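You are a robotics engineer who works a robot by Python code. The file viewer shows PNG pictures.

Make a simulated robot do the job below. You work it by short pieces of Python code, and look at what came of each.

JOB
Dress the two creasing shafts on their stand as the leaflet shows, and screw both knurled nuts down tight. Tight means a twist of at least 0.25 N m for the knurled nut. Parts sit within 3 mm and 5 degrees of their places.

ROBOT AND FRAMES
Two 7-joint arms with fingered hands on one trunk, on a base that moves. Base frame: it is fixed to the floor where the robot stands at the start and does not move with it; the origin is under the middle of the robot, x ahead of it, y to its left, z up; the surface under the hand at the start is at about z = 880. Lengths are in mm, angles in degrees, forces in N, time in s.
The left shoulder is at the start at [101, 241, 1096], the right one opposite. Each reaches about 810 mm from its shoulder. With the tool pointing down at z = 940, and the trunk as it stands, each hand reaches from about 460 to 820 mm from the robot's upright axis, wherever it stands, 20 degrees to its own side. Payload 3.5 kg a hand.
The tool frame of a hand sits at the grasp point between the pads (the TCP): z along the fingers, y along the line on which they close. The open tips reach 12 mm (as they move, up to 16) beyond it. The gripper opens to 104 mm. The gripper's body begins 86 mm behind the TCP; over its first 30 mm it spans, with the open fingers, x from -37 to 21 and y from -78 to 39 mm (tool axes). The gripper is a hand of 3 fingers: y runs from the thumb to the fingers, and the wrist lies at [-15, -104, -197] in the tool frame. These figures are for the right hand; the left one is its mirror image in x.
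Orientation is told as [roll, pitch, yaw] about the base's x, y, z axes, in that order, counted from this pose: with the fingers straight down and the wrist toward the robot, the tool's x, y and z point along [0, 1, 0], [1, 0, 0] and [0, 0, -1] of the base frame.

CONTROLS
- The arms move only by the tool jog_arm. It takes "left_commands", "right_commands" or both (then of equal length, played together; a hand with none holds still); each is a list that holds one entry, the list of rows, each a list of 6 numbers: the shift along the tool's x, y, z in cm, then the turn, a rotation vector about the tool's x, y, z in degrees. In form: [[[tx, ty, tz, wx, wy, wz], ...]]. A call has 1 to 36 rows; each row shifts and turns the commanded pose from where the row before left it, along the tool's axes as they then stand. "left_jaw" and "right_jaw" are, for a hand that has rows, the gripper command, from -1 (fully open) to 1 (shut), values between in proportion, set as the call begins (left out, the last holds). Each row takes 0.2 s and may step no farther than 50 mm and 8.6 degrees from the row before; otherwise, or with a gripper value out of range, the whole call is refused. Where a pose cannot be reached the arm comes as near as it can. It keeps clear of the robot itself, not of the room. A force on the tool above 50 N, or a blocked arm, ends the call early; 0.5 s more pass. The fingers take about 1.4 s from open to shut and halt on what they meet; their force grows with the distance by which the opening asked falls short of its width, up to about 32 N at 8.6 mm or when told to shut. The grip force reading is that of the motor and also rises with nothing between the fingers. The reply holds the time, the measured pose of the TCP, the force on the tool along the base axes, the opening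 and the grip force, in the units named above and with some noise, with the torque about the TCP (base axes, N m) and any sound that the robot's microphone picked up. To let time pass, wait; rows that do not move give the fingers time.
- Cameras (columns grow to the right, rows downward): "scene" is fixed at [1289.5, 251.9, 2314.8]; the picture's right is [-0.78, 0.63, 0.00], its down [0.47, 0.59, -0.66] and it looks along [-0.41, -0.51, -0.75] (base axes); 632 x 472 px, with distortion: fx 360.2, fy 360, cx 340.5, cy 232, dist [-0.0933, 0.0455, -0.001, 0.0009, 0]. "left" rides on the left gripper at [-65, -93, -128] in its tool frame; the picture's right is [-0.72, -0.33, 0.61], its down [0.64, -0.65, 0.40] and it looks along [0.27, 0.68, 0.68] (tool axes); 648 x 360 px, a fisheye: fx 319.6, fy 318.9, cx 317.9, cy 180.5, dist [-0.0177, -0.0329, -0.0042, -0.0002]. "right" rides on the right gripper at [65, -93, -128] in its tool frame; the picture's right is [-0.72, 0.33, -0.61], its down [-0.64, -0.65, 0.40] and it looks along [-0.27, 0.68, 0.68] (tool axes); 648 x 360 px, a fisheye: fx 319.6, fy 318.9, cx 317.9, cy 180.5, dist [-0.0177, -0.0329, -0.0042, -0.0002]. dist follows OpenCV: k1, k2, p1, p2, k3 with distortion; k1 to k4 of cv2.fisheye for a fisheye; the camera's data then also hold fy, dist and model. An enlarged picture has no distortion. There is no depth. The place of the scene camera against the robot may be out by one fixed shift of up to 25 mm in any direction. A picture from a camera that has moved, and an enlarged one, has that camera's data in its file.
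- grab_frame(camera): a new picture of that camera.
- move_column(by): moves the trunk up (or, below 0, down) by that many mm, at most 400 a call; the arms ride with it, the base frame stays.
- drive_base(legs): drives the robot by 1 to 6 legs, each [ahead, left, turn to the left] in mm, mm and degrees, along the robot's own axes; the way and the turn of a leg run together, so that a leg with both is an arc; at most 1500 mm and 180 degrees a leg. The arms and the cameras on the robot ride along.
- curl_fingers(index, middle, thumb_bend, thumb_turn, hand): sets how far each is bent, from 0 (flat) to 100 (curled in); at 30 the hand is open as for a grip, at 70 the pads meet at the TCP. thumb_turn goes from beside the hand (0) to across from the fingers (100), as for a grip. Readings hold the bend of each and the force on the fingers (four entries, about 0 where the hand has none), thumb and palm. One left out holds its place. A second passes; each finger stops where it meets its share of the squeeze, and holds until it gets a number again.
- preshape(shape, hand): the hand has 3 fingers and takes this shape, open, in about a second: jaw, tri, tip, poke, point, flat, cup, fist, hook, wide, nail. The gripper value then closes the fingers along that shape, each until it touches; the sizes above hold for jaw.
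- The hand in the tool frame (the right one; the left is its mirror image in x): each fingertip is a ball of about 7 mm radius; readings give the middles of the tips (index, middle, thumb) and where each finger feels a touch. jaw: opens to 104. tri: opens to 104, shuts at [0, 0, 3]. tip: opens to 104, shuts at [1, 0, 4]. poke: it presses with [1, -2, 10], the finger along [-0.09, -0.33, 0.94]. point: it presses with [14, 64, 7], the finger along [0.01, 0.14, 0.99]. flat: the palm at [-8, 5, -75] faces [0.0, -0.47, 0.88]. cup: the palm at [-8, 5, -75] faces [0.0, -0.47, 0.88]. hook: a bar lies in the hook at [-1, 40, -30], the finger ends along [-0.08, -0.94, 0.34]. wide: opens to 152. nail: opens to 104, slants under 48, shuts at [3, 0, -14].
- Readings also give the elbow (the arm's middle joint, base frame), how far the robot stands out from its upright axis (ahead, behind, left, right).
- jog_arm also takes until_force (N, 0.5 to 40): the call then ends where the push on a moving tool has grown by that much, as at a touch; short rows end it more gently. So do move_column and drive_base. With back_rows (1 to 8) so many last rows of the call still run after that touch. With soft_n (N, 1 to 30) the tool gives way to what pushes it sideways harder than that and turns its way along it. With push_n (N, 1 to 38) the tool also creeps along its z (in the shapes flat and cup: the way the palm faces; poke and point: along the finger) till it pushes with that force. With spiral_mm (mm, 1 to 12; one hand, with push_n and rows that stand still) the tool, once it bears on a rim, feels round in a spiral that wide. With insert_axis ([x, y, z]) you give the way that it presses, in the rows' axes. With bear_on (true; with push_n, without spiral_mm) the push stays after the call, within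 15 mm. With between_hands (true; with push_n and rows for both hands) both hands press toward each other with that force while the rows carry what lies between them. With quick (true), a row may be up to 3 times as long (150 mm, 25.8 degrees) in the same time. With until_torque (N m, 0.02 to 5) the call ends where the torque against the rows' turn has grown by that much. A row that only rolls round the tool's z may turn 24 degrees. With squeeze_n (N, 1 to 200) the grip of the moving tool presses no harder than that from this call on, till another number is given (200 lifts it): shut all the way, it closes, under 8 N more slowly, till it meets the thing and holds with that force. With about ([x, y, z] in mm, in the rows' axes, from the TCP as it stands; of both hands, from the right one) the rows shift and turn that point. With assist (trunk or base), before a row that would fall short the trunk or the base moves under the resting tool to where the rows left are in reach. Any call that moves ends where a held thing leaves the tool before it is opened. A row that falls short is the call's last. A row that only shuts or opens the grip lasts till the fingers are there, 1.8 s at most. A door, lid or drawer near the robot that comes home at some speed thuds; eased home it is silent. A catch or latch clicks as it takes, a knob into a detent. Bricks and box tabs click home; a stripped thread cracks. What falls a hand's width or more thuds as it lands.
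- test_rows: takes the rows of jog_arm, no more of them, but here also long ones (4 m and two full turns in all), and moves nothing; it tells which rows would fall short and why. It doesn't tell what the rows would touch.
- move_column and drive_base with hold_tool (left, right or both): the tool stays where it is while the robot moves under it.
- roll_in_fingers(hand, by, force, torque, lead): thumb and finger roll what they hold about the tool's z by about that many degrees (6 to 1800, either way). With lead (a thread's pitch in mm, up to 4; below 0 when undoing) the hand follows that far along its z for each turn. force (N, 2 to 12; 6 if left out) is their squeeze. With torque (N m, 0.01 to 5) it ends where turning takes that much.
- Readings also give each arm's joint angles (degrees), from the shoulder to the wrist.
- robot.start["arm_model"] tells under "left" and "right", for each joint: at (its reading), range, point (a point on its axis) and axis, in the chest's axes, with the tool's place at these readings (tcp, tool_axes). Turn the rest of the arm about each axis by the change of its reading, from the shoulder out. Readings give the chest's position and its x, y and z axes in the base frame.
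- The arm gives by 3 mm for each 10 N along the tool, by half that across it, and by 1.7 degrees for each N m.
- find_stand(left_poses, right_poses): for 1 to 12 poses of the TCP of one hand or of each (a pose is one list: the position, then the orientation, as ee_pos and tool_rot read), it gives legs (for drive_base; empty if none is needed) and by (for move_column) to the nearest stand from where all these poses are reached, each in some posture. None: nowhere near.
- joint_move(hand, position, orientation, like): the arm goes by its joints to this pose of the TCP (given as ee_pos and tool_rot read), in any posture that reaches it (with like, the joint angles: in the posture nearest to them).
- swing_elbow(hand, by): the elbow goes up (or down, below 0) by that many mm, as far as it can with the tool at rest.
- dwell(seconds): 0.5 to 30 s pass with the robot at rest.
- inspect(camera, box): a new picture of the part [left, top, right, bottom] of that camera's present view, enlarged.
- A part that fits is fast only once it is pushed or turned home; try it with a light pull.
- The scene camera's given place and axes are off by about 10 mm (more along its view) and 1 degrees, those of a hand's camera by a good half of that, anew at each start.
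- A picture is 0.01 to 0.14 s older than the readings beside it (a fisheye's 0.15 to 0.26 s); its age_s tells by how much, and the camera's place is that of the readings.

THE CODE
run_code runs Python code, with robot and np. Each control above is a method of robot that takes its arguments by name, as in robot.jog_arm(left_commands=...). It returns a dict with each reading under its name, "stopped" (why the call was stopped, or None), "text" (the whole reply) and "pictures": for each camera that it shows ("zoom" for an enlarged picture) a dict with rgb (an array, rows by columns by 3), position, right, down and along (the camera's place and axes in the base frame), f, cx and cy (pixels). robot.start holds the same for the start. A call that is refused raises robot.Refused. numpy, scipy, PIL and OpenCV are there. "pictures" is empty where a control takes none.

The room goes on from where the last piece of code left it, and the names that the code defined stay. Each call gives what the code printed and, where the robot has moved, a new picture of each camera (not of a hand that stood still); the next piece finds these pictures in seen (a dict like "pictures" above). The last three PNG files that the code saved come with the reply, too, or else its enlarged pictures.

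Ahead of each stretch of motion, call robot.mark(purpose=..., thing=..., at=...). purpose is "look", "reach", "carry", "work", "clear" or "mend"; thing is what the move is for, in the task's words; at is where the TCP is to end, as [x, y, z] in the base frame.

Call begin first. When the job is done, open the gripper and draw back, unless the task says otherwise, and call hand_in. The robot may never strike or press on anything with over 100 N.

Request:
begin()

```text
The code runs in /workdir/runs/start0.
time_s: 0.0
left_ee_pos: [529.7, 135.0, 1270.1]
left_tool_rot: [0.0, 0.0, -0.1]
left_ft_force: [-0.7, 0.0, -0.2]
left_wrist_torque: [0.03, 0.01, 0.03]
left_width: 103.9
left_finger_force: 0.0
left_shape: jaw
left_bend: [30.0, 30.0, 30.0, 97.0]
left_finger forces: [0.0, 0.1, 0.0, 0.0, 0.0, 0.0]
left_fingertips: [[-5.9, 58.2, 2.9], [10.4, 59.4, 4.2], [0.9, -58.5, 2.7]]
left_joint angles: [135.2, 20.3, -60.2, 72.9, 76.3, -115.2, 48.3]
left_elbow: [342.7, 323.4, 1264.1]
right_ee_pos: [456.2, -269.6, 1258.0]
right_tool_rot: [0.0, -0.1, -0.1]
right_ft_force: [0.8, 0.5, 0.6]
right_wrist_torque: [0.01, -0.02, 0.01]
right_width: 103.6
right_finger_force: 0.1
right_shape: jaw
right_bend: [30.0, 30.0, 30.0, 97.0]
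right_finger forces: [0.0, 0.0, 0.0, 0.0, 0.1, 0.1]
right_fingertips: [[5.6, 57.7, 3.2], [-10.8, 59.3, 4.6], [0.5, -58.5, 2.1]]
right_joint angles: [141.5, 47.8, -65.7, 93.5, 92.7, -115.2, 46.5]
right_elbow: [267.9, -447.0, 1244.3]
trunk travel left (down, up): [-194.0, 560.0]
robot x, y, heading: [0.4, -2.0, 0.0]
stands out: [606.0, 240.0, 399.0, 521.0]
chest position: [82.1, 0.5, 1099.0]
chest axes: [[0.9738, 0.0, -0.2276], [0.0, 1.0, 0.0], [0.2276, 0.0, 0.9738]]
at 0 s; pictures: scene, right, left
```

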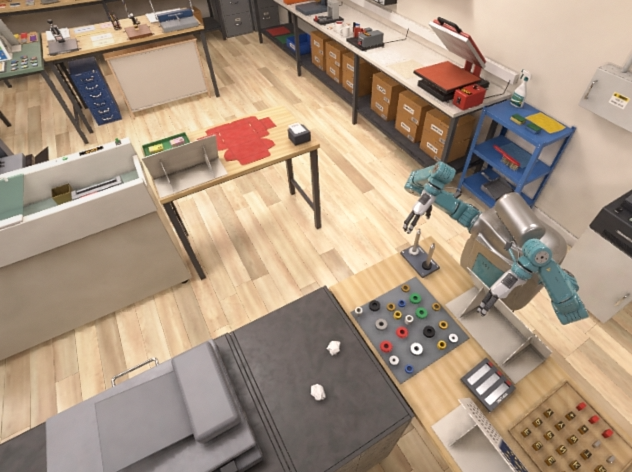

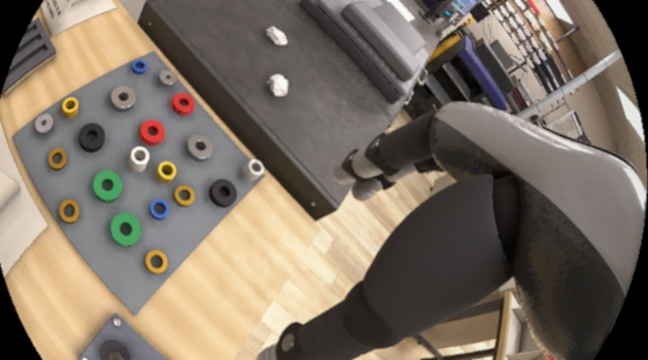

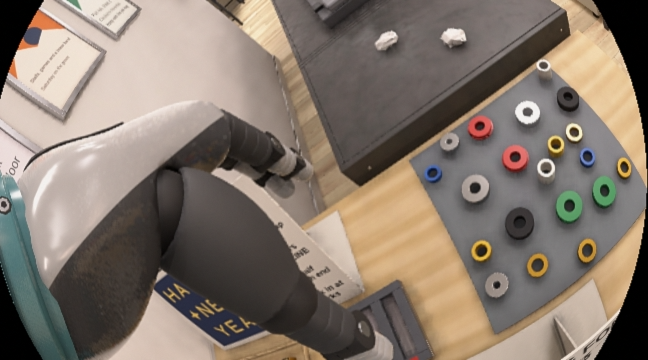

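```python
import numpy as np, cv2
from PIL import Image
s=robot.start
print(s.keys())
for k,v in s['pictures'].items():
    print(k,{a:(b if a!='rgb' else b.shape) for a,b in v.items()})
print(s['arm_model'])
r=robot.inspect(camera='scene',box=[340,220,560,400])
print(r['text'])
r=robot.inspect(camera='scene',box=[385,215,465,285])
r=robot.inspect(camera='scene',box=[420,380,560,472])
```

```text
dict_keys(['stopped', 'text', 'time_s', 'left_ee_pos', 'left_tool_rot', 'left_ft_force', 'left_wrist_torque', 'left_width', 'left_finger_force', 'left_shape', 'left_bend', 'left_finger forces', 'left_fingertips', 'left_joint angles', 'left_elbow', 'right_ee_pos', 'right_tool_rot', 'right_ft_force', 'right_wrist_torque', 'right_width', 'right_finger_force', 'right_shape', 'right_bend', 'right_finger forces', 'right_fingertips', 'right_joint angles', 'right_elbow', 'trunk travel left (down, up)', 'robot x, y, heading', 'stands out', 'chest position', 'chest axes', 'pictures', 'arm_model'])
scene {'position': array([1289.5,  251.9, 2314.8]), 'right': array([-0.7794,  0.6266,  0.    ]), 'down': array([ 0.472 ,  0.5871, -0.6576]), 'along': array([-0.4121, -0.5125, -0.7533]), 'f': 360.2, 'cx': 340.5, 'cy': 232.0, 'fy': 360.0, 'dist': array([-0.0933,  0.0455, -0.001 ,  0.0009,  0.    ]), 'model': 'radial', 'age_s': 0.107, 'rgb': (472, 632, 3)}
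right {'position': array([ 361.9, -204.7, 1387.7]), 'right': array([ 0.3273, -0.7182,  0.614 ]), 'down': array([-0.6513, -0.6423, -0.4041]), 'along': array([ 0.6846, -0.2676, -0.678 ]), 'f': 319.6, 'cx': 317.9, 'cy': 180.5, 'fy': 318.9, 'dist': array([-0.0177, -0.0329, -0.0042, -0.0002]), 'model': 'fisheye', 'age_s': 0.23, 'rgb': (360, 648, 3)}
left {'position': array([ 438.3,   69.2, 1398.3]), 'right': array([-0.3258, -0.7183, -0.6148]), 'down': array([-0.6517,  0.6417, -0.4043]), 'along': array([ 0.6849,  0.269 , -0.6771]), 'f': 319.6, 'cx': 317.9, 'cy': 180.5, 'fy': 318.9, 'dist': array([-0.0177, -0.0329, -0.0042, -0.0002]), 'model': 'fisheye', 'age_s': 0.19, 'rgb': (360, 648, 3)}
{'left': {'at': [135.21, 20.3, -60.18, 72.94, 76.26, -115.17, 48.33], 'range': [[-66.0, 170.0], [-23.0, 147.0], [-147.0, 147.0], [2.0, 144.0], [-164.0, 164.0], [-115.0, 115.0], [-172.0, 172.0]], 'point': [[20.0, 173.5, 0.0], [20.0, 240.5, 0.0], [79.8, 271.9, 60.2], [215.2, 321.8, 216.9], [239.9, 278.0, 295.9], [251.1, 150.0, 434.9], [293.3, 150.0, 399.7]], 'axis': [[0.0, -1.0, 0.0], [-0.7096, 0.0, 0.7046], [-0.6608, -0.347, -0.6656], [0.7373, -0.4664, -0.4888], [-0.0592, 0.6761, -0.7344], [-0.4786, -0.6649, -0.5735], [-0.7677, -0.0001, 0.6408]], 'slides': [False, False, False, False, False, False, False], 'tcp': [397.6, 134.9, 266.6], 'tool_axes': [[-0.0001, 1.0, 0.0001], [0.9738, 0.0, 0.2274], [0.2274, 0.0001, -0.9738]]}, 'right': {'at': [141.51, 47.79, -65.73, 93.5, 92.66, -115.16, 46.5], 'range': [[-66.0, 170.0], [-23.0, 147.0], [-147.0, 147.0], [2.0, 144.0], [-164.0, 164.0], [-115.0, 115.0], [-172.0, 172.0]], 'point': [[20.0, -173.5, 0.0], [20.0, -240.5, 0.0], [57.8, -307.5, 47.6], [149.0, -446.3, 181.1], [167.6, -408.0, 264.5], [181.4, -283.7, 406.6], [223.6, -283.7, 371.4]], 'axis': [[0.0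, -1.0, 0.0], [0.7827, 0.0, -0.6224], [0.4182, -0.7407, 0.5259], [-0.903, -0.2762, 0.3291], [0.0728, 0.6566, 0.7507], [0.4649, -0.6883, 0.5569], [0.7677, 0.0, -0.6408]], 'slides': [False, False, False, False, False, False, False], 'tcp': [327.9, -268.6, 238.3], 'tool_axes': [[0.0, 1.0, 0.0], [0.9738, 0.0001, 0.2274], [0.2274, 0.0, -0.9738]]}}
2.52 times; it has an f, cx and cy of its own
at 0 s; pictures: 002_zoom.png, 003_zoom.png, 004_zoom.png
```

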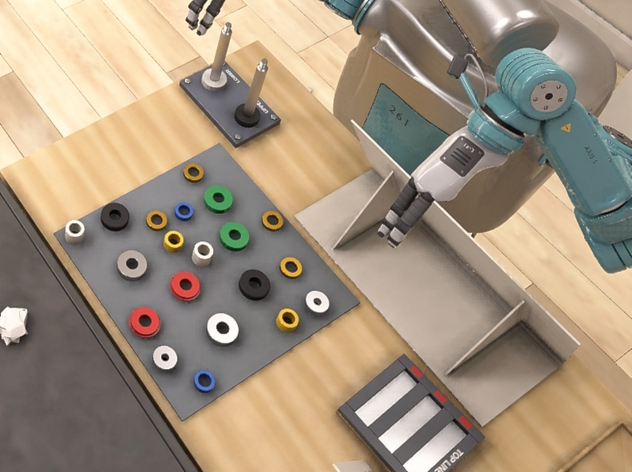

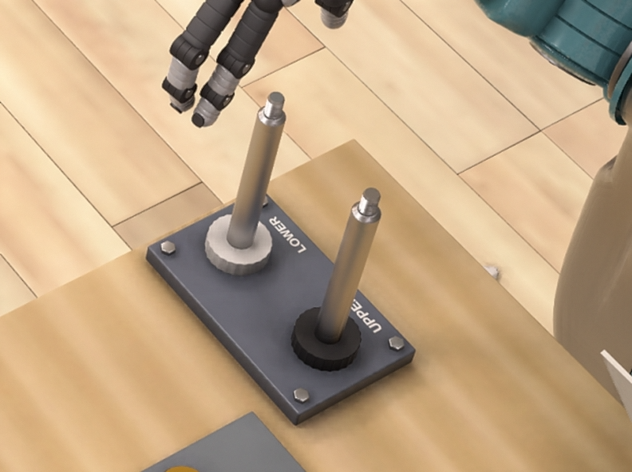

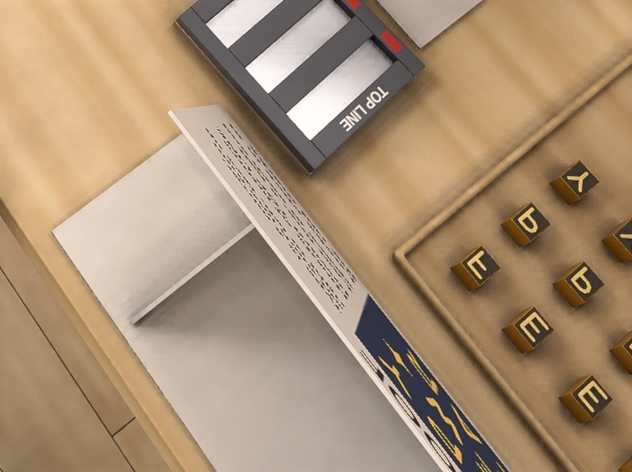

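```python
r=robot.inspect(camera='scene',box=[345,275,475,385])
r=robot.inspect(camera='left',box=[400,140,648,360])
r=robot.inspect(camera='right',box=[0,0,280,360])
```

```text
at 0 s; pictures: 005_zoom.png, 006_zoom.png, 007_zoom.png
```

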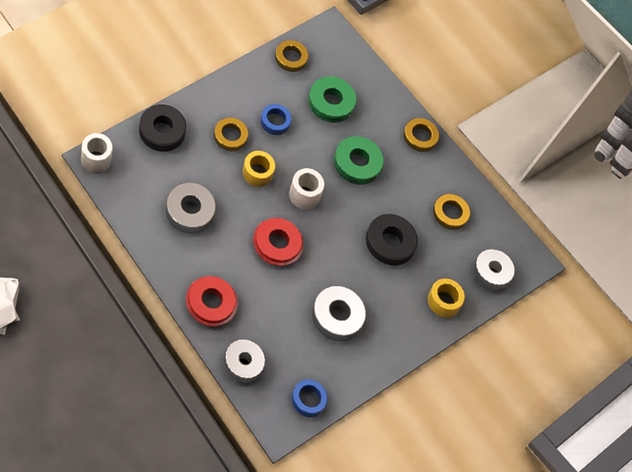

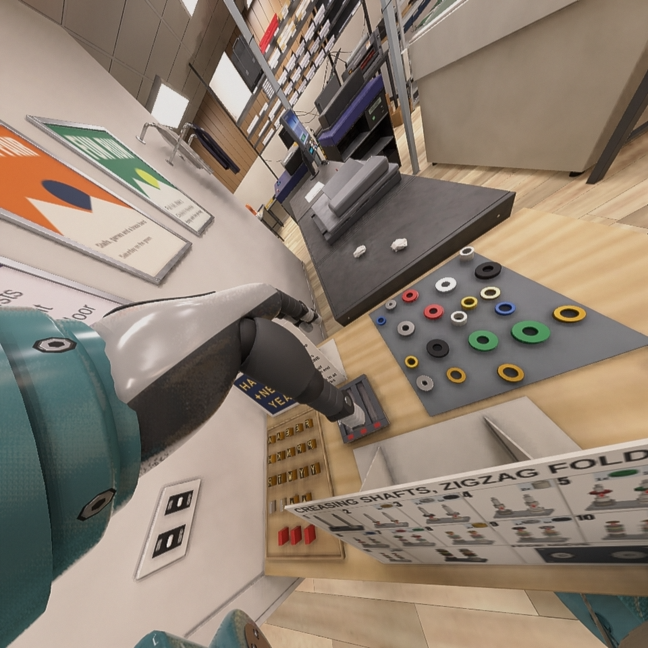

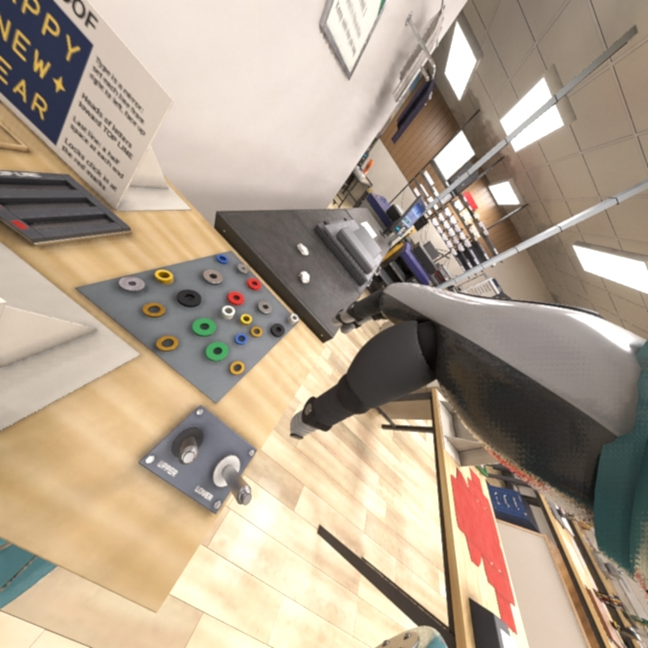

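```python
def info(p): print({a:(np.round(b,4).tolist() if isinstance(b,np.ndarray) and a!='rgb' else (b.shape if a=='rgb' else b)) for a,b in p.items()})
r=robot.inspect(camera='left',box=[400,140,648,360]); print(r['text']); info(r['pictures']['zoom'])
r=robot.inspect(camera='left',box=[540,290,648,360]); print(r['text']); info(r['pictures']['zoom'])
r=robot.inspect(camera='left',box=[590,310,640,360]); print(r['text']); info(r['pictures']['zoom'])
```

```text
0.47 times; it has an f, cx and cy of its own
{'position': [438.3, 69.2, 1398.3], 'right': [-0.3258, -0.7183, -0.6148], 'down': [-0.6517, 0.6417, -0.4043], 'along': [0.6849, 0.269, -0.6771], 'f': 151.1, 'cx': 323.8, 'cy': 323.8, 'age_s': 0.19, 'rgb': (648, 648, 3)}
1.20 times; it has an f, cx and cy of its own
{'position': [438.3, 69.2, 1398.3], 'right': [-0.3258, -0.7183, -0.6148], 'down': [-0.6517, 0.6417, -0.4043], 'along': [0.6849, 0.269, -0.6771], 'f': 382.8, 'cx': -173.1, 'cy': -173.1, 'age_s': 0.19, 'rgb': (648, 648, 3)}
1.37 times; it has an f, cx and cy of its own
{'position': [438.3, 69.2, 1398.3], 'right': [-0.3258, -0.7183, -0.6148], 'down': [-0.6517, 0.6417, -0.4043], 'along': [0.6849, 0.269, -0.6771], 'f': 438.6, 'cx': -292.7, 'cy': -292.7, 'age_s': 0.19, 'rgb': (648, 648, 3)}
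at 0 s; pictures: 008_zoom.png, 009_zoom.png, 010_zoom.png
```

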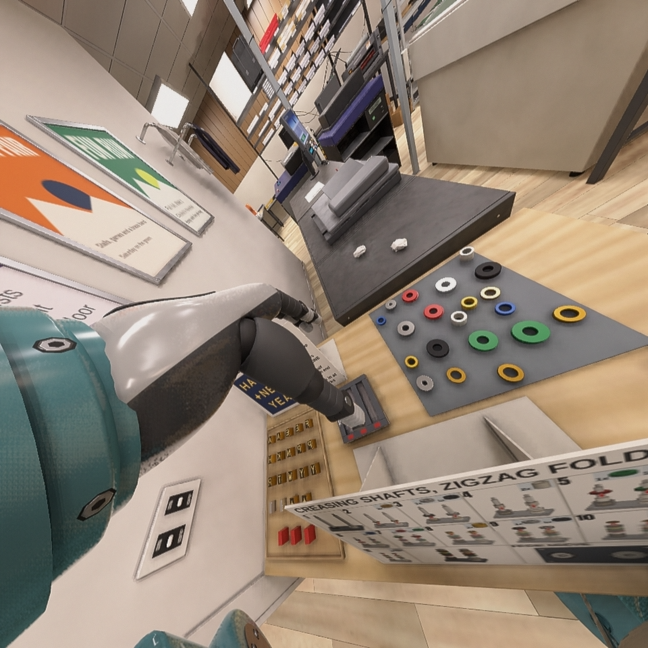

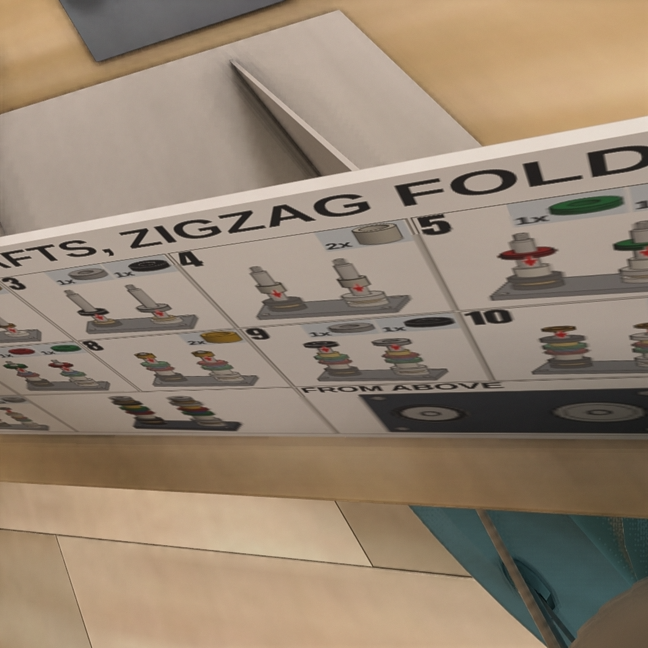

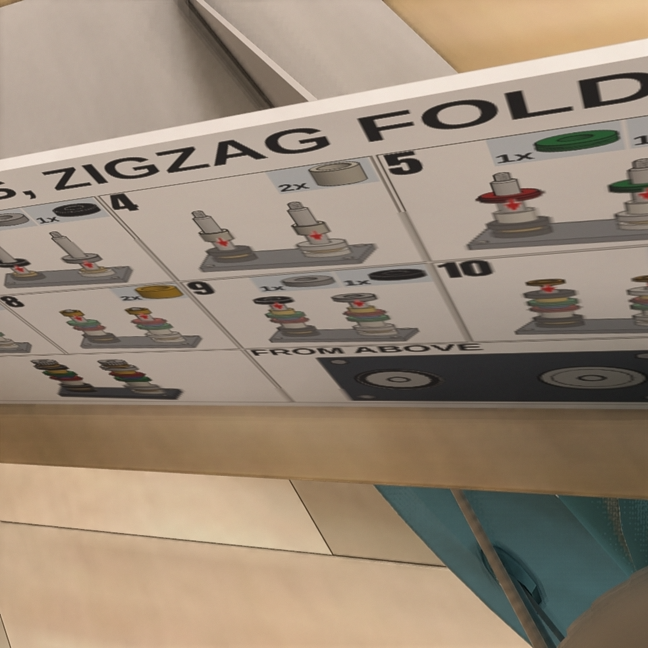

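```python
import pickle, os
from scipy.spatial.transform import Rotation as Rot
def Rc(p): return np.array([p['right'],p['down'],p['along']],float)
def ray(p,uv):
    uv=np.array(uv,float).reshape(-1,1,2)
    K=np.array([[p['f'],0,p['cx']],[0,p.get('fy',p['f']),p['cy']],[0,0,1]],float)
    m=p.get('model')
    if m=='fisheye': n=cv2.fisheye.undistortPoints(uv,K,np.array(p['dist'],float))
    elif m=='radial': n=cv2.undistortPoints(uv,K,np.array(p['dist'],float))
    else: n=cv2.undistortPoints(uv,K,None)
    n=n.reshape(-1,2); d=np.c_[n,np.ones(len(n))]@Rc(p)
    return d/np.linalg.norm(d,axis=1)[:,None]
def proj(p,X):
    X=np.array(X,float).reshape(-1,3); c=(X-p['position'])@Rc(p).T
    fy=p.get('fy',p['f']); m=p.get('model')
    if m=='fisheye':
        r=np.hypot(c[:,0],c[:,1])+1e-12; th=np.arctan2(r,c[:,2]); k=p['dist']
        td=th*(1+k[0]*th**2+k[1]*th**4+k[2]*th**6+k[3]*th**8)
        return np.c_[p['f']*td*c[:,0]/r+p['cx'],fy*td*c[:,1]/r+p['cy']]
    x=c[:,0]/c[:,2]; y=c[:,1]/c[:,2]
    if m=='radial':
        k1,k2,p1,p2,k3=p['dist']; r2=x*x+y*y; g=1+k1*r2+k2*r2**2+k3*r2**3
        x,y=x*g+2*p1*x*y+p2*(r2+2*x*x), y*g+p1*(r2+2*y*y)+2*p2*x*y
    return np.c_[p['f']*x+p['cx'],fy*y+p['cy']]
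def onz(p,uv,z):
    d=ray(p,uv); t=(z-p['position'][2])/d[:,2]; return p['position']+d*t[:,None]
def tri(obs):
    A=np.zeros((3,3));b=np.zeros(3)
    for p,uv in obs:
        d=ray(p,uv)[0]; M=np.eye(3)-np.outer(d,d); A+=M; b+=M@p['position']
    X=np.linalg.solve(A,b)
    res=[np.linalg.norm(np.cross(X-p['position'],ray(p,uv)[0])) for p,uv in obs]
    return X,np.round(res,1)
def zoom(cam,box): return robot.inspect(camera=cam,box=[int(b) for b in box])['pictures']['zoom']
def save(name,img): Image.fromarray(np.ascontiguousarray(img).astype(np.uint8)).save(name)
def rect(p,O,U,V,w,h,s):
    # picture of plane O+U*a+V*b, s px per mm
    a,b=np.meshgrid(np.arange(int(w*s))/s,np.arange(int(h*s))/s)
    X=np.array(O,float)+a[...,None]*np.array(U,float)+b[...,None]*np.array(V,float)
    uv=proj(p,X.reshape(-1,3)).reshape(a.shape+(2,)).astype(np.float32)
    return cv2.remap(p['rgb'],uv[...,0],uv[...,1],cv2.INTER_CUBIC)
S0=robot.start['pictures']
zs=zoom('scene',[340,220,560,400]); zl=zoom('left',[400,140,648,360]); zr=zoom('right',[0,0,280,360])
info(zs); info(zr)
print('mat corners',onz(zs,[[219,143],[54,233],[183,418],[360,303]],880).round())
print('mat L',onz(S0['left'],[[410,158],[495,333]],880).round())
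print('mat R',onz(S0['right'],[[135,314],[265,175],[154,52],[13,135]],880).round())
print('leaflet top', tri([(zs,[578,345]),(zl,[287,507])]), )
print('leaflet base corner', tri([(zs,[295,216]),(zl,[526,396]),(zr,[139,355])]), tri([(zs,[481,427]),(zl,[352,448])]))
print('shaft upper',tri([(zs,[264,61]),(zr,[187,459])]),'lower',tri([(zs,[228,25]),(zr,[245,499])]))
print('table corner',onz(zs,[[257,41]],880),onz(zr,[[157,612]],880))
print('plate',onz(zr,[[139,461],[198,405],[257,449],[217,514]],890).round())
```

```text
{'position': [1289.5, 251.9, 2314.8], 'right': [-0.7794, 0.6266, 0.0], 'down': [0.472, 0.5871, -0.6576], 'along': [-0.4121, -0.5125, -0.7533], 'f': 906.9, 'cx': 28.8, 'cy': 30.6, 'age_s': 0.107, 'rgb': (472, 632, 3)}
{'position': [361.9, -204.7, 1387.7], 'right': [0.3273, -0.7182, 0.614], 'down': [-0.6513, -0.6423, -0.4041], 'along': [0.6846, -0.2676, -0.678], 'f': 151.1, 'cx': 323.8, 'cy': 323.8, 'age_s': 0.23, 'rgb': (648, 648, 3)}
mat corners [[ 401. -278.  880.]
 [ 766. -328.  880.]
 [ 814.   37.  880.]
 [ 452.   90.  880.]]
mat L [[835.  75. 880.]
 [462. 128. 880.]]
mat R [[ 405. -240.  880.]
 [ 783. -294.  880.]
 [ 833.   80.  880.]
 [ 461.  136.  880.]]
leaflet top (array([ 438.09193732,  338.1512036 , 1167.09012575]), array([7.9, 7.9]))
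leaflet base corner (array([417.67392082, -58.68841334, 900.52241674]), array([22.1, 14.3, 10.9])) (array([483.23216283, 337.40810531, 921.91586331]), array([13.3, 13.3]))
shaft upper (array([ 331.89379822, -257.10207563, 1082.55208774]), array([17.2, 17.2])) lower (array([ 308.08085703, -366.03405565, 1056.47347755]), array([16., 16.]))
table corner [[ 152.72589599 -404.5463155   880.        ]] [[ 142.50428691 -371.78752357  880.        ]]
plate [[ 277. -197.  890.]
 [ 384. -210.  890.]
 [ 362. -392.  890.]
 [ 249. -379.  890.]]
at 0 s; pictures: 011_zoom.png, 012_zoom.png, 013_zoom.png
```

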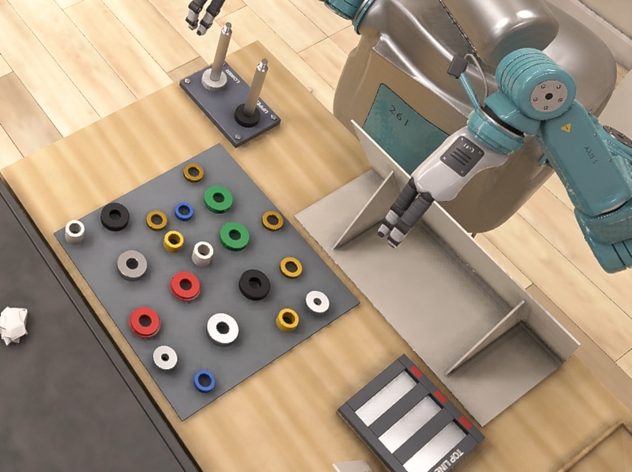

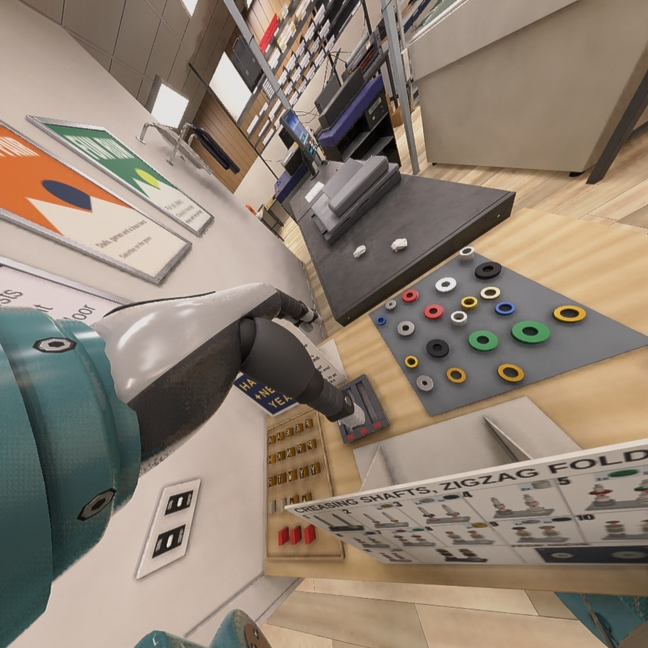

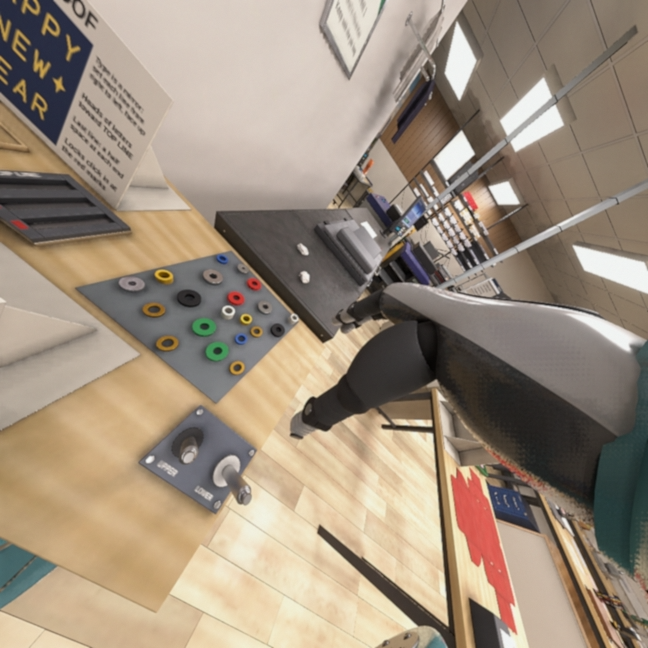

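```python
for b in [[300,330,648,360],[330,300,560,360],[480,330,580,360],[250,200,600,360]]:
    r=robot.inspect(camera='left',box=b); p=r['pictures']['zoom']
    print(b,p['f'],[-p['cx']/p['f'],(648-p['cx'])/p['f']],[-p['cy']/p['f'],(p['rgb'].shape[0]-p['cy'])/p['f']],p['rgb'].shape)
```

```text
[300, 330, 648, 360] 293.5 [-0.06303236797274275, 2.1448040885860307] [-0.06303236797274275, 2.1448040885860307] (648, 648, 3)
[330, 300, 560, 360] 537.6 [0.04017857142857143, 1.2455357142857142] [0.05766369047619047, 1.2630208333333333] (648, 648, 3)
[480, 330, 580, 360] 734.4 [0.622140522875817, 1.5044934640522878] [0.36288126361655776, 1.2452342047930283] (648, 648, 3)
[250, 200, 600, 360] 271.1 [-0.2456658059756547, 2.1445960900036884] [-0.2456658059756547, 2.1445960900036884] (648, 648, 3)
at 0 s; pictures: 015_zoom.png, 016_zoom.png, 017_zoom.png
```

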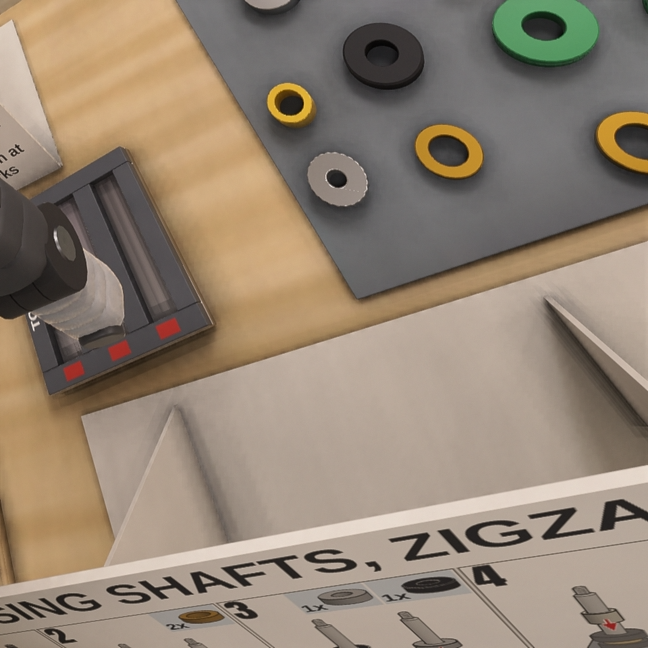

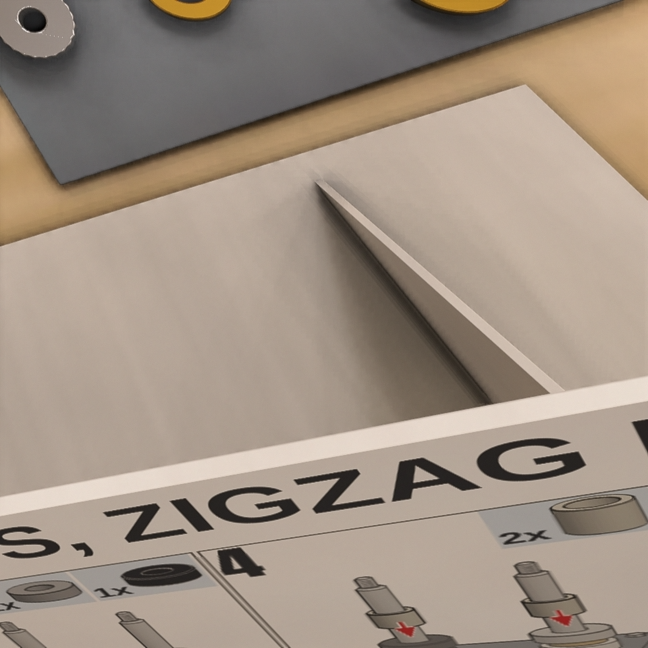

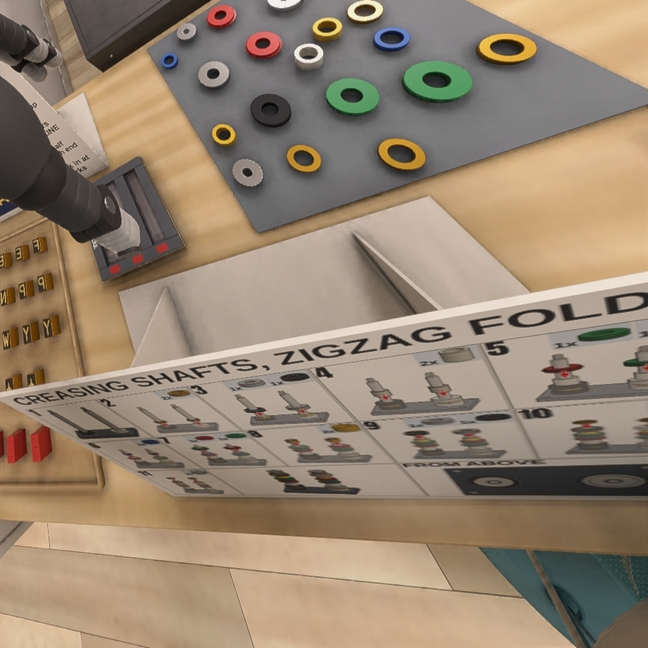

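```python
zL=zoom('left',[415,50,640,305]); info(zL)
zR=zoom('right',[30,50,275,285]); info(zR)
zL2=zoom('left',[420,100,560,240]); info(zL2)
```

```text
{'position': [438.3, 69.2, 1398.3], 'right': [-0.3258, -0.7183, -0.6148], 'down': [-0.6517, 0.6417, -0.4043], 'along': [0.6849, 0.269, -0.6771], 'f': 151.1, 'cx': 323.8, 'cy': 323.8, 'age_s': 0.19, 'rgb': (648, 648, 3)}
{'position': [361.9, -204.7, 1387.7], 'right': [0.3273, -0.7182, 0.614], 'down': [-0.6513, -0.6423, -0.4041], 'along': [0.6846, -0.2676, -0.678], 'f': 433.4, 'cx': 706.5, 'cy': 364.2, 'age_s': 0.23, 'rgb': (648, 648, 3)}
{'position': [438.3, 69.2, 1398.3], 'right': [-0.3258, -0.7183, -0.6148], 'down': [-0.6517, 0.6417, -0.4043], 'along': [0.6849, 0.269, -0.6771], 'f': 941.2, 'cx': -312.1, 'cy': 367.8, 'age_s': 0.19, 'rgb': (648, 648, 3)}
at 0 s; pictures: 018_zoom.png, 019_zoom.png, 020_zoom.png
```

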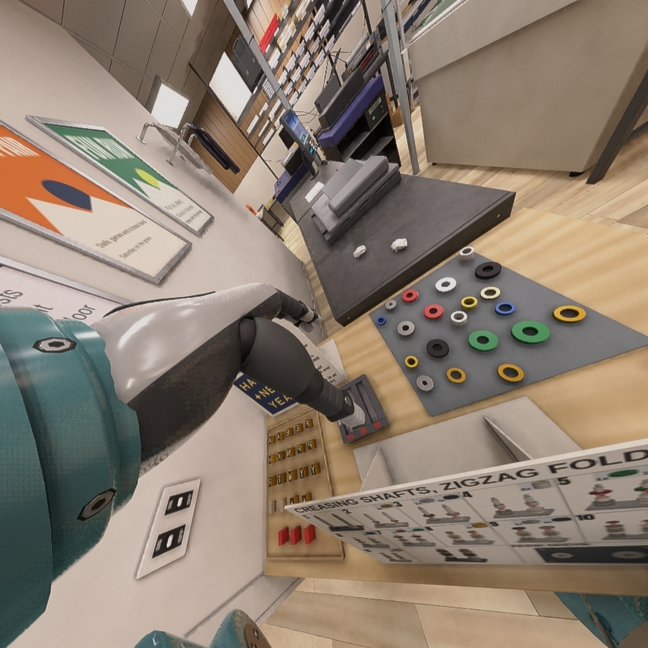

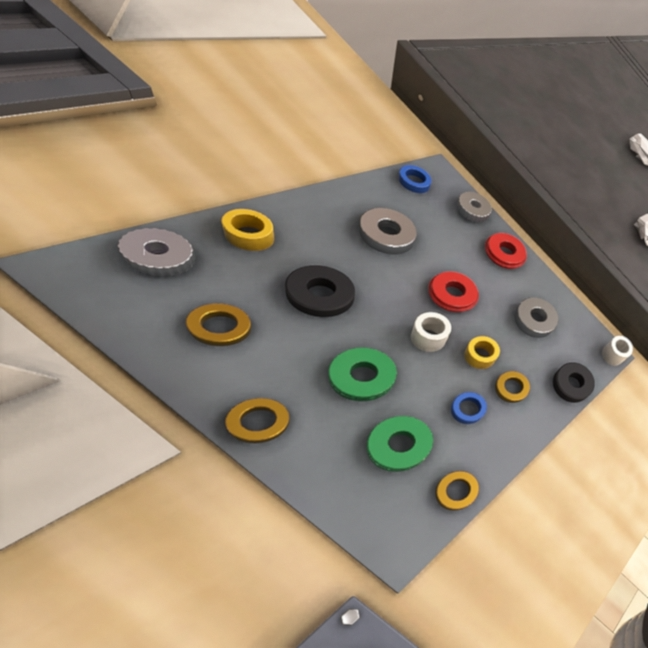

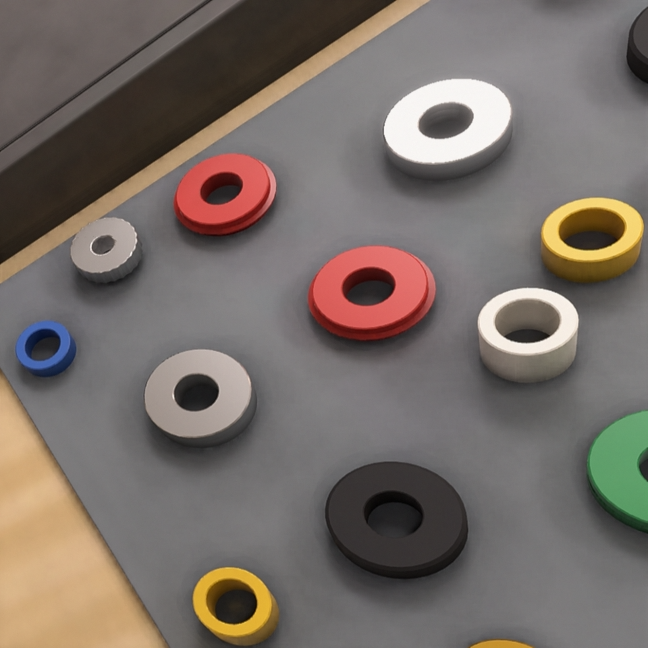

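```python
def cur(cam):
    return robot.grab_frame(camera=cam)['pictures'][cam]
def zoom_at(cam,p,X,rad):
    X=np.array(X,float); pts=X+rad*np.array([[a,b,c] for a in(-1,1) for b in(-1,1) for c in(-.4,.4)])
    uv=proj(p,pts); H,W=p['rgb'].shape[:2]
    b=[max(0,uv[:,0].min()),max(0,uv[:,1].min()),min(W,uv[:,0].max()+1),min(H,uv[:,1].max()+1)]
    return zoom(cam,b)
def topview(p,x0,x1,y0,y1,z,s):
    # up = +x, right = -y
    return rect(p,[x1,y1,z],[0,-1,0],[-1,0,0],y1-y0,x1-x0,s)
zL=zoom('left',[420,50,632,305]); info(zL)
zS=zoom('scene',[345,275,475,385])
a=topview(zR,380,860,-320,160,890,1.5); b=topview(S0['left'],380,860,-320,160,890,1.5); c=topview(zS,380,860,-360,120,890,1.5)
save('a.png',np.hstack([a,b,c]))
```

```text
{'position': [438.3, 69.2, 1398.3], 'right': [-0.3258, -0.7183, -0.6148], 'down': [-0.6517, 0.6417, -0.4043], 'along': [0.6849, 0.269, -0.6771], 'f': 151.1, 'cx': 323.8, 'cy': 323.8, 'age_s': 0.19, 'rgb': (648, 648, 3)}
at 0 s; pictures: none, as the robot has not moved
```

View /workdir/runs/start0/a.png

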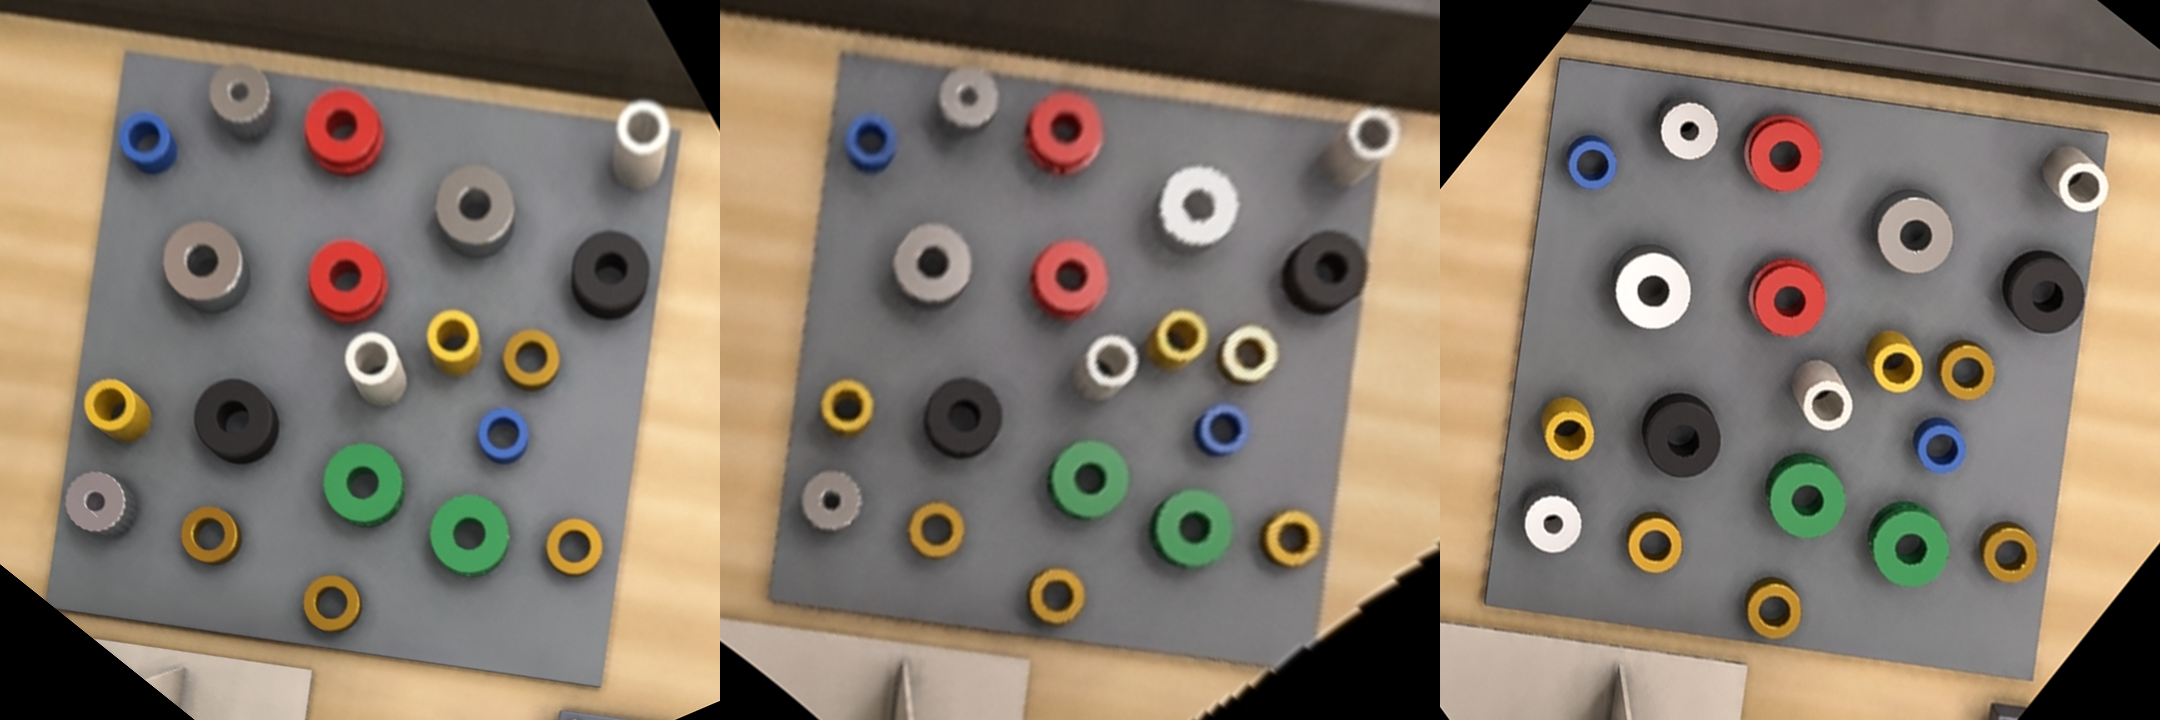

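```python
from scipy.optimize import least_squares, minimize
names='blueA nutA redA whiteA greyA greyB redB blackA yellowA whiteB brassA yellowB blackB blueB greenA greenB nutB brassB brassC brassD'.split()
pr=[(145,138),(239,92),(342,125),(643,126),(474,203),(201,260),(346,276),(610,268),(453,336),(371,357),(531,356),(110,405),(232,416),(502,434),(362,481),(468,533),(95,501),(209,533),(574,545),(331,602)]
pl=[(871,140),(968,96),(1065,127),(1374,132),(1199,204),(933,262),(1070,276),(1330,269),(1182,335),(1112,360),(1249,353),(847,406),(963,415),(1222,429),(1089,478),(1193,526),(831,500),(936,529),(1293,537),(1056,596)]
ps=[(1592,164),(1689,130),(1785,155),(2083,186),(1915,235),(1653,291),(1790,300),(2047,295),(1897,367),(1827,404),(1967,371),(1569,433),(1683,440),(1941,449),(1807,500),(1911,548),(1553,524),(1655,545),(2009,554),(1774,611)]
def tv2w(u,v,x1,y1,z=890,s=1.5): return np.array([x1-v/s,y1-u/s,z])
obsR=[proj(zR,tv2w(u,v,860,160))[0] for u,v in pr]
obsL=[proj(S0['left'],tv2w(u-720,v,860,160))[0] for u,v in pl]
obsS=[proj(zS,tv2w(u-1440,v,860,120))[0] for u,v in ps]
def adj(p,d):
    q=dict(p); R=Rot.from_rotvec(np.radians(d[3:])).as_matrix()
    q['position']=p['position']+d[:3]
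    for k in('right','down','along'): q[k]=R@p[k]
    return q
kinds=['blue','nut','red','white','grey','black','yellow','brass','green']
kind=lambda n:n[:-1]
def res(v):
    dR,dL,dS=v[:6],v[6:12],v[12:18]; h=dict(zip(kinds,v[18:27])); xy=v[27:].reshape(-1,2)
    X=np.c_[xy,[h[kind(n)] for n in names]]
    r=[(proj(adj(zR,dR),X)-obsR).ravel()/.5,(proj(adj(S0['left'],dL),X)-obsL).ravel()/.4,(proj(adj(zS,dS),X)-obsS).ravel()/.5,
       dR/[3,3,3,.4,.4,.4],dL/[3,3,3,.4,.4,.4],dS/[15,15,15,1,1,1],[(h['brass']-886)/5]]
    return np.concatenate(r)
v0=np.r_[np.zeros(18),np.full(9,890.),np.array([tv2w(u,v,860,160)[:2] for u,v in pr]).ravel()]
o=least_squares(res,v0); v=o.x
print(o.cost,v[:18].round(2)); print(dict(zip(kinds,v[18:27].round(1))))
P={n:np.r_[xy,v[18+kinds.index(kind(n))]] for n,xy in zip(names,v[27:].reshape(-1,2))}
for n in names: print(n,P[n].round(1))
dR0,dL0,dS0=v[:6],v[6:12],v[12:18]
zst=zoom('scene',[385,215,465,285])
A=adj(zst,dS0); B=adj(zr,dR0)
print('upper tip',tri([(A,[371,194]),(B,[187,459])]),'lower tip',tri([(A,[276,97]),(B,[245,499])]))
for a_,b_ in [((302,394),(199,412)),((396,342),(149,460)),((168,246),(251,453))]: print('bolt',tri([(A,a_),(B,b_)]))
for b in [[60,300,170,360],[100,330,130,360],[130,330,160,360]]:
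    p=zoom('right',b); print(b,p['f'],p['cx'],p['cy'])
```

```text
18.61611176065148 [ 1.83 -1.85 -5.85 -0.19  0.04  0.08 -2.31  0.91  2.03 -0.52  0.22 -0.45
 12.03 23.29 14.55  0.4   0.04 -0.28]
{'blue': np.float64(896.6), 'nut': np.float64(902.9), 'red': np.float64(898.9), 'white': np.float64(916.1), 'grey': np.float64(902.4), 'black': np.float64(901.3), 'yellow': np.float64(904.6), 'brass': np.float64(895.0), 'green': np.float64(899.7)}
blueA [758.2  53.3 896.6]
nutA [782.9 -10.2 902.9]
redA [764.9 -74.9 898.9]
whiteA [ 750.4 -267.1  916.1]
greyA [ 712.5 -160.6  902.4]
greyB [675.4  14.  902.4]
redB [667.7 -77.7 898.9]
blackA [ 671.5 -248.2  901.3]
yellowA [ 625.8 -147.6  904.6]
whiteB [606.4 -98.  916.1]
brassA [ 618.2 -197.2  895. ]
yellowB [581.4  70.9 904.6]
blackB [575.7  -5.5 901.3]
blueB [ 566.8 -178.6  896.6]
greenA [534.7 -88.5 899.7]
greenB [ 501.9 -157.1  899.7]
nutB [520.5  81.5 902.9]
brassB [502.3  12.1 895. ]
brassC [ 495.4 -225.2  895. ]
brassD [457.6 -67.3 895. ]
upper tip (array([ 325.65298651, -246.39847353, 1067.74367066]), array([1., 1.])) lower tip (array([ 312.04691187, -345.7223738 , 1068.22955291]), array([1.4, 1.4]))
bolt (array([ 374.96741206, -224.83540992,  899.80780424]), array([0., 0.]))
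bolt (array([ 286.0140412 , -212.99046358,  897.97107638]), array([0.5, 0.5]))
bolt (array([ 352.55153765, -380.36646772,  898.3727322 ]), array([0.5, 0.5]))
[60, 300, 170, 360] 713.8 1028.9 -189.4
[100, 330, 130, 360] 2417.3 2469.3 -1422.0
[130, 330, 160, 360] 2417.3 2023.8 -1297.2
at 0 s; pictures: 024_zoom.png, 025_zoom.png, 026_zoom.png
```

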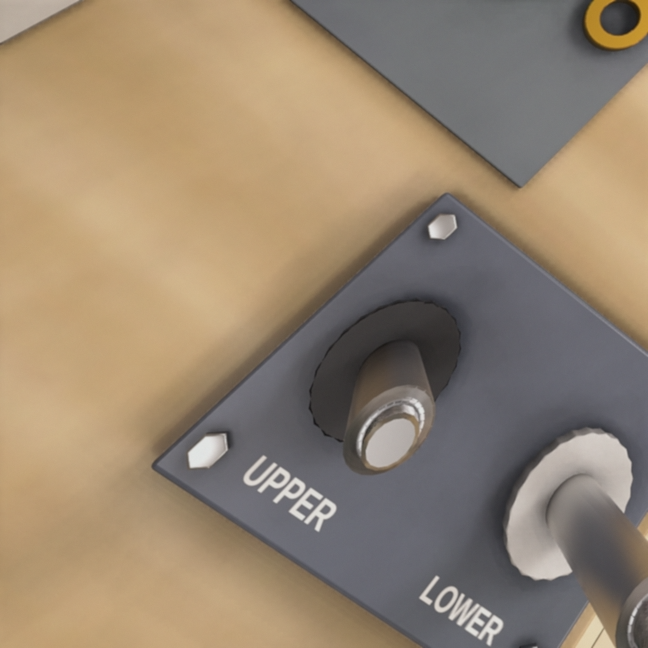

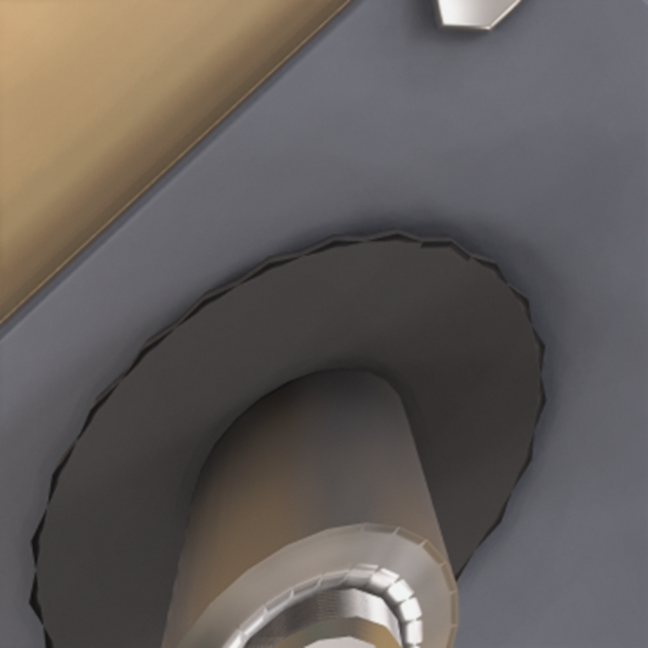

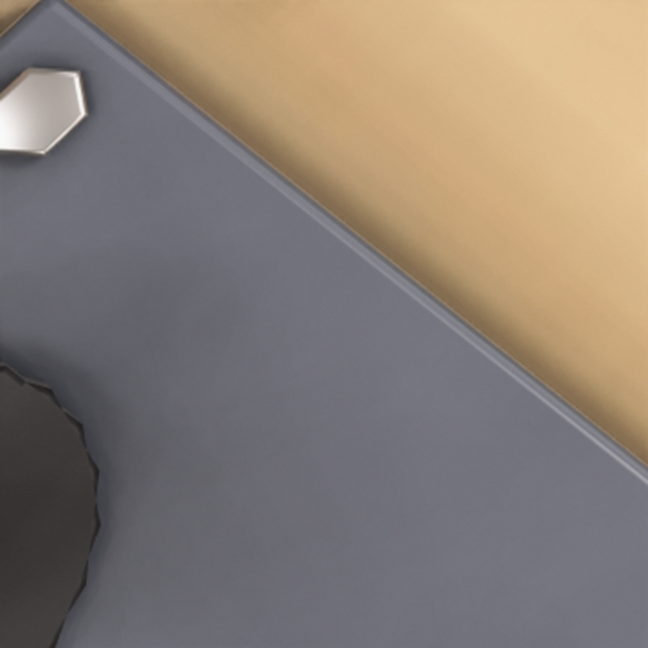

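```python
R0=np.array([[0,1,0],[1,0,0],[0,0,-1]],float).T  # columns tool x,y,z
def rpy2R(o): return Rot.from_euler('xyz',o,degrees=True).as_matrix()@R0
def R2rpy(R): return Rot.from_matrix(R@R0.T).as_euler('xyz',degrees=True)
AM=robot.start['arm_model']
def fk(q,side='right',full=False):
    m=AM[side]; T=np.eye(4); pts=[];axs=[]
    for i in range(7):
        a=np.array(m['axis'][i]); a=a/np.linalg.norm(a); p=np.array(m['point'][i])
        pts.append(T[:3,:3]@p+T[:3,3]); axs.append(T[:3,:3]@a)
        th=np.radians(q[i]-m['at'][i]); K=np.array([[0,-a[2],a[1]],[a[2],0,-a[0]],[-a[1],a[0],0]])
        R=np.eye(3)+np.sin(th)*K+(1-np.cos(th))*K@K
        M=np.eye(4); M[:3,:3]=R; M[:3,3]=p-R@p; T=T@M
    pos=T[:3,:3]@np.array(m['tcp'])+T[:3,3]; R=T[:3,:3]@np.array(m['tool_axes']).T
    return (pos,R,np.array(pts),np.array(axs)) if full else (pos,R)
def ik(pos,R,q0,side='right',margin=3,it=60):
    lim=np.array(AM[side]['range']); lo=lim[:,0]+margin; hi=lim[:,1]-margin
    q=np.clip(np.array(q0,float),lo,hi)
    for _ in range(it):
        p,Rq,pts,axs=fk(q,side,True)
        e=np.r_[pos-p,200*Rot.from_matrix(R@Rq.T).as_rotvec()]
        n=np.linalg.norm(e)
        if n<0.5: break
        J=np.vstack([np.cross(axs,p-pts).T,200*axs.T])
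        free=np.ones(7,bool)
        for _2 in range(3):
            Jf=J*free; dq=np.degrees(Jf.T@np.linalg.solve(Jf@Jf.T+400*np.eye(6)*min(1,n/30+.02),e))
            bad=((q<=lo+1e-6)&(dq<0))|((q>=hi-1e-6)&(dq>0))
            if not bad.any(): break
            free&=~bad
        dq*=min(1,20/np.abs(dq).max()); q=np.clip(q+dq,lo,hi)
    return q,n
st=robot.start
Cp=np.array(st['chest position']); Ca=np.array(st['chest axes'])
p,R=fk(st['right_joint angles']); print(Cp+Ca.T@p,R2rpy(Ca.T@R))
UP=np.array([325.7,-246.4,1068.]); LO=np.array([312.,-345.7,1068.])
def pose(p,o): return [float(a) for a in list(p)+list(o)]
for nm,poses in {'shafts':[pose(UP+[0,0,30],[0,0,0]),pose(LO+[0,0,30],[0,0,0]),pose(UP-[0,0,70],[0,0,0])],
  'far':[pose(P['nutA'],[0,0,20]),pose(P['blueA'],[0,0,20]),pose(P['whiteA'],[0,0,0])],
  'near':[pose(P['brassD'],[0,0,20]),pose(P['nutB'],[0,0,30]),pose(P['brassC'],[0,0,0])],
  'all':[pose(UP+[0,0,30],[0,0,0]),pose(LO+[0,0,30],[0,0,0]),pose(P['nutA'],[0,0,20]),pose(P['blueA'],[0,0,20]),pose(P['whiteA'],[0,0,0])]}.items():
    r=robot.find_stand(right_poses=poses); print(nm,r['text'])
```

```text
[ 455.42570998 -268.15968037 1256.38972617] [0.00849705 0.05272417 0.01866655]
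shafts legs: [[-75.0, 75.0, 0.0]]
by: 0.0
far legs: [[75.0, 0.0, 0.0], [0.0, 0.0, 30.0]]
by: 100.0
near legs: []
by: 0.0
all legs: [[0.0, 75.0, 0.0], [0.0, 0.0, 30.0]]
by: 0.0
at 0 s; pictures: scene
```

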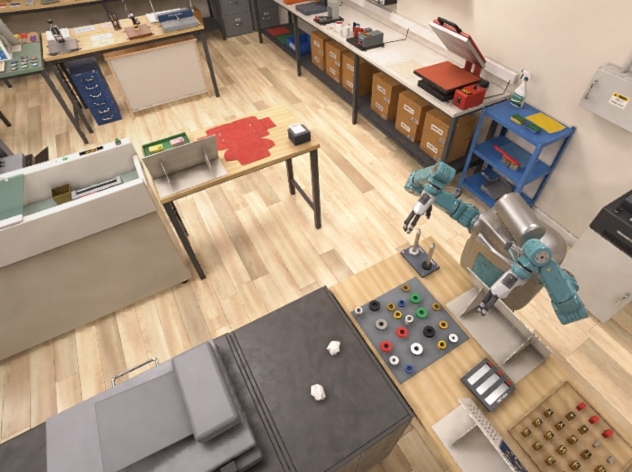

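```python
zb=zoom('scene',[440,170,620,340])
A=adj(zS,dS0)
print('table corner',onz(adj(zs,dS0),[[257,41],[0,170],[343,118]],880).round())
print('table edge L',onz(adj(zl,dL0),[[264,576],[640,590]],880).round())
print('leaflet base',onz(adj(zs,dS0),[[295,216],[481,427],[565,365],[372,168]],883).round())
print('leaflet top', tri([(adj(zs,dS0),[578,345]),(adj(zl,dL0),[287,507])]))
for z in (1100,1120,1140,1160): print(z,onz(adj(zs,dS0),[[578,345],[352,121]],z).round())
zb2=zoom('scene',[380,130,500,250])
zb3=zoom('right',[0,250,120,360])
```

```text
table corner [[ 152. -371.  880.]
 [ 765. -460.  880.]
 [ 170. -132.  880.]]
table edge L [[313. 820. 880.]
 [211.  47. 880.]]
leaflet base [[413. -50. 883.]
 [474. 368. 883.]
 [285. 398. 883.]
 [222. -25. 883.]]
leaflet top (array([ 430.65465517,  372.69630492, 1144.1658389 ]), array([0.4, 0.4]))
1100 [[ 398.  377. 1100.]
 [ 335.  -57. 1100.]]
1120 [[ 412.  375. 1120.]
 [ 351.  -52. 1120.]]
1140 [[ 427.  373. 1140.]
 [ 367.  -47. 1140.]]
1160 [[ 442.  372. 1160.]
 [ 383.  -41. 1160.]]
at 0 s; pictures: 032_zoom.png, 033_zoom.png, 034_zoom.png
```

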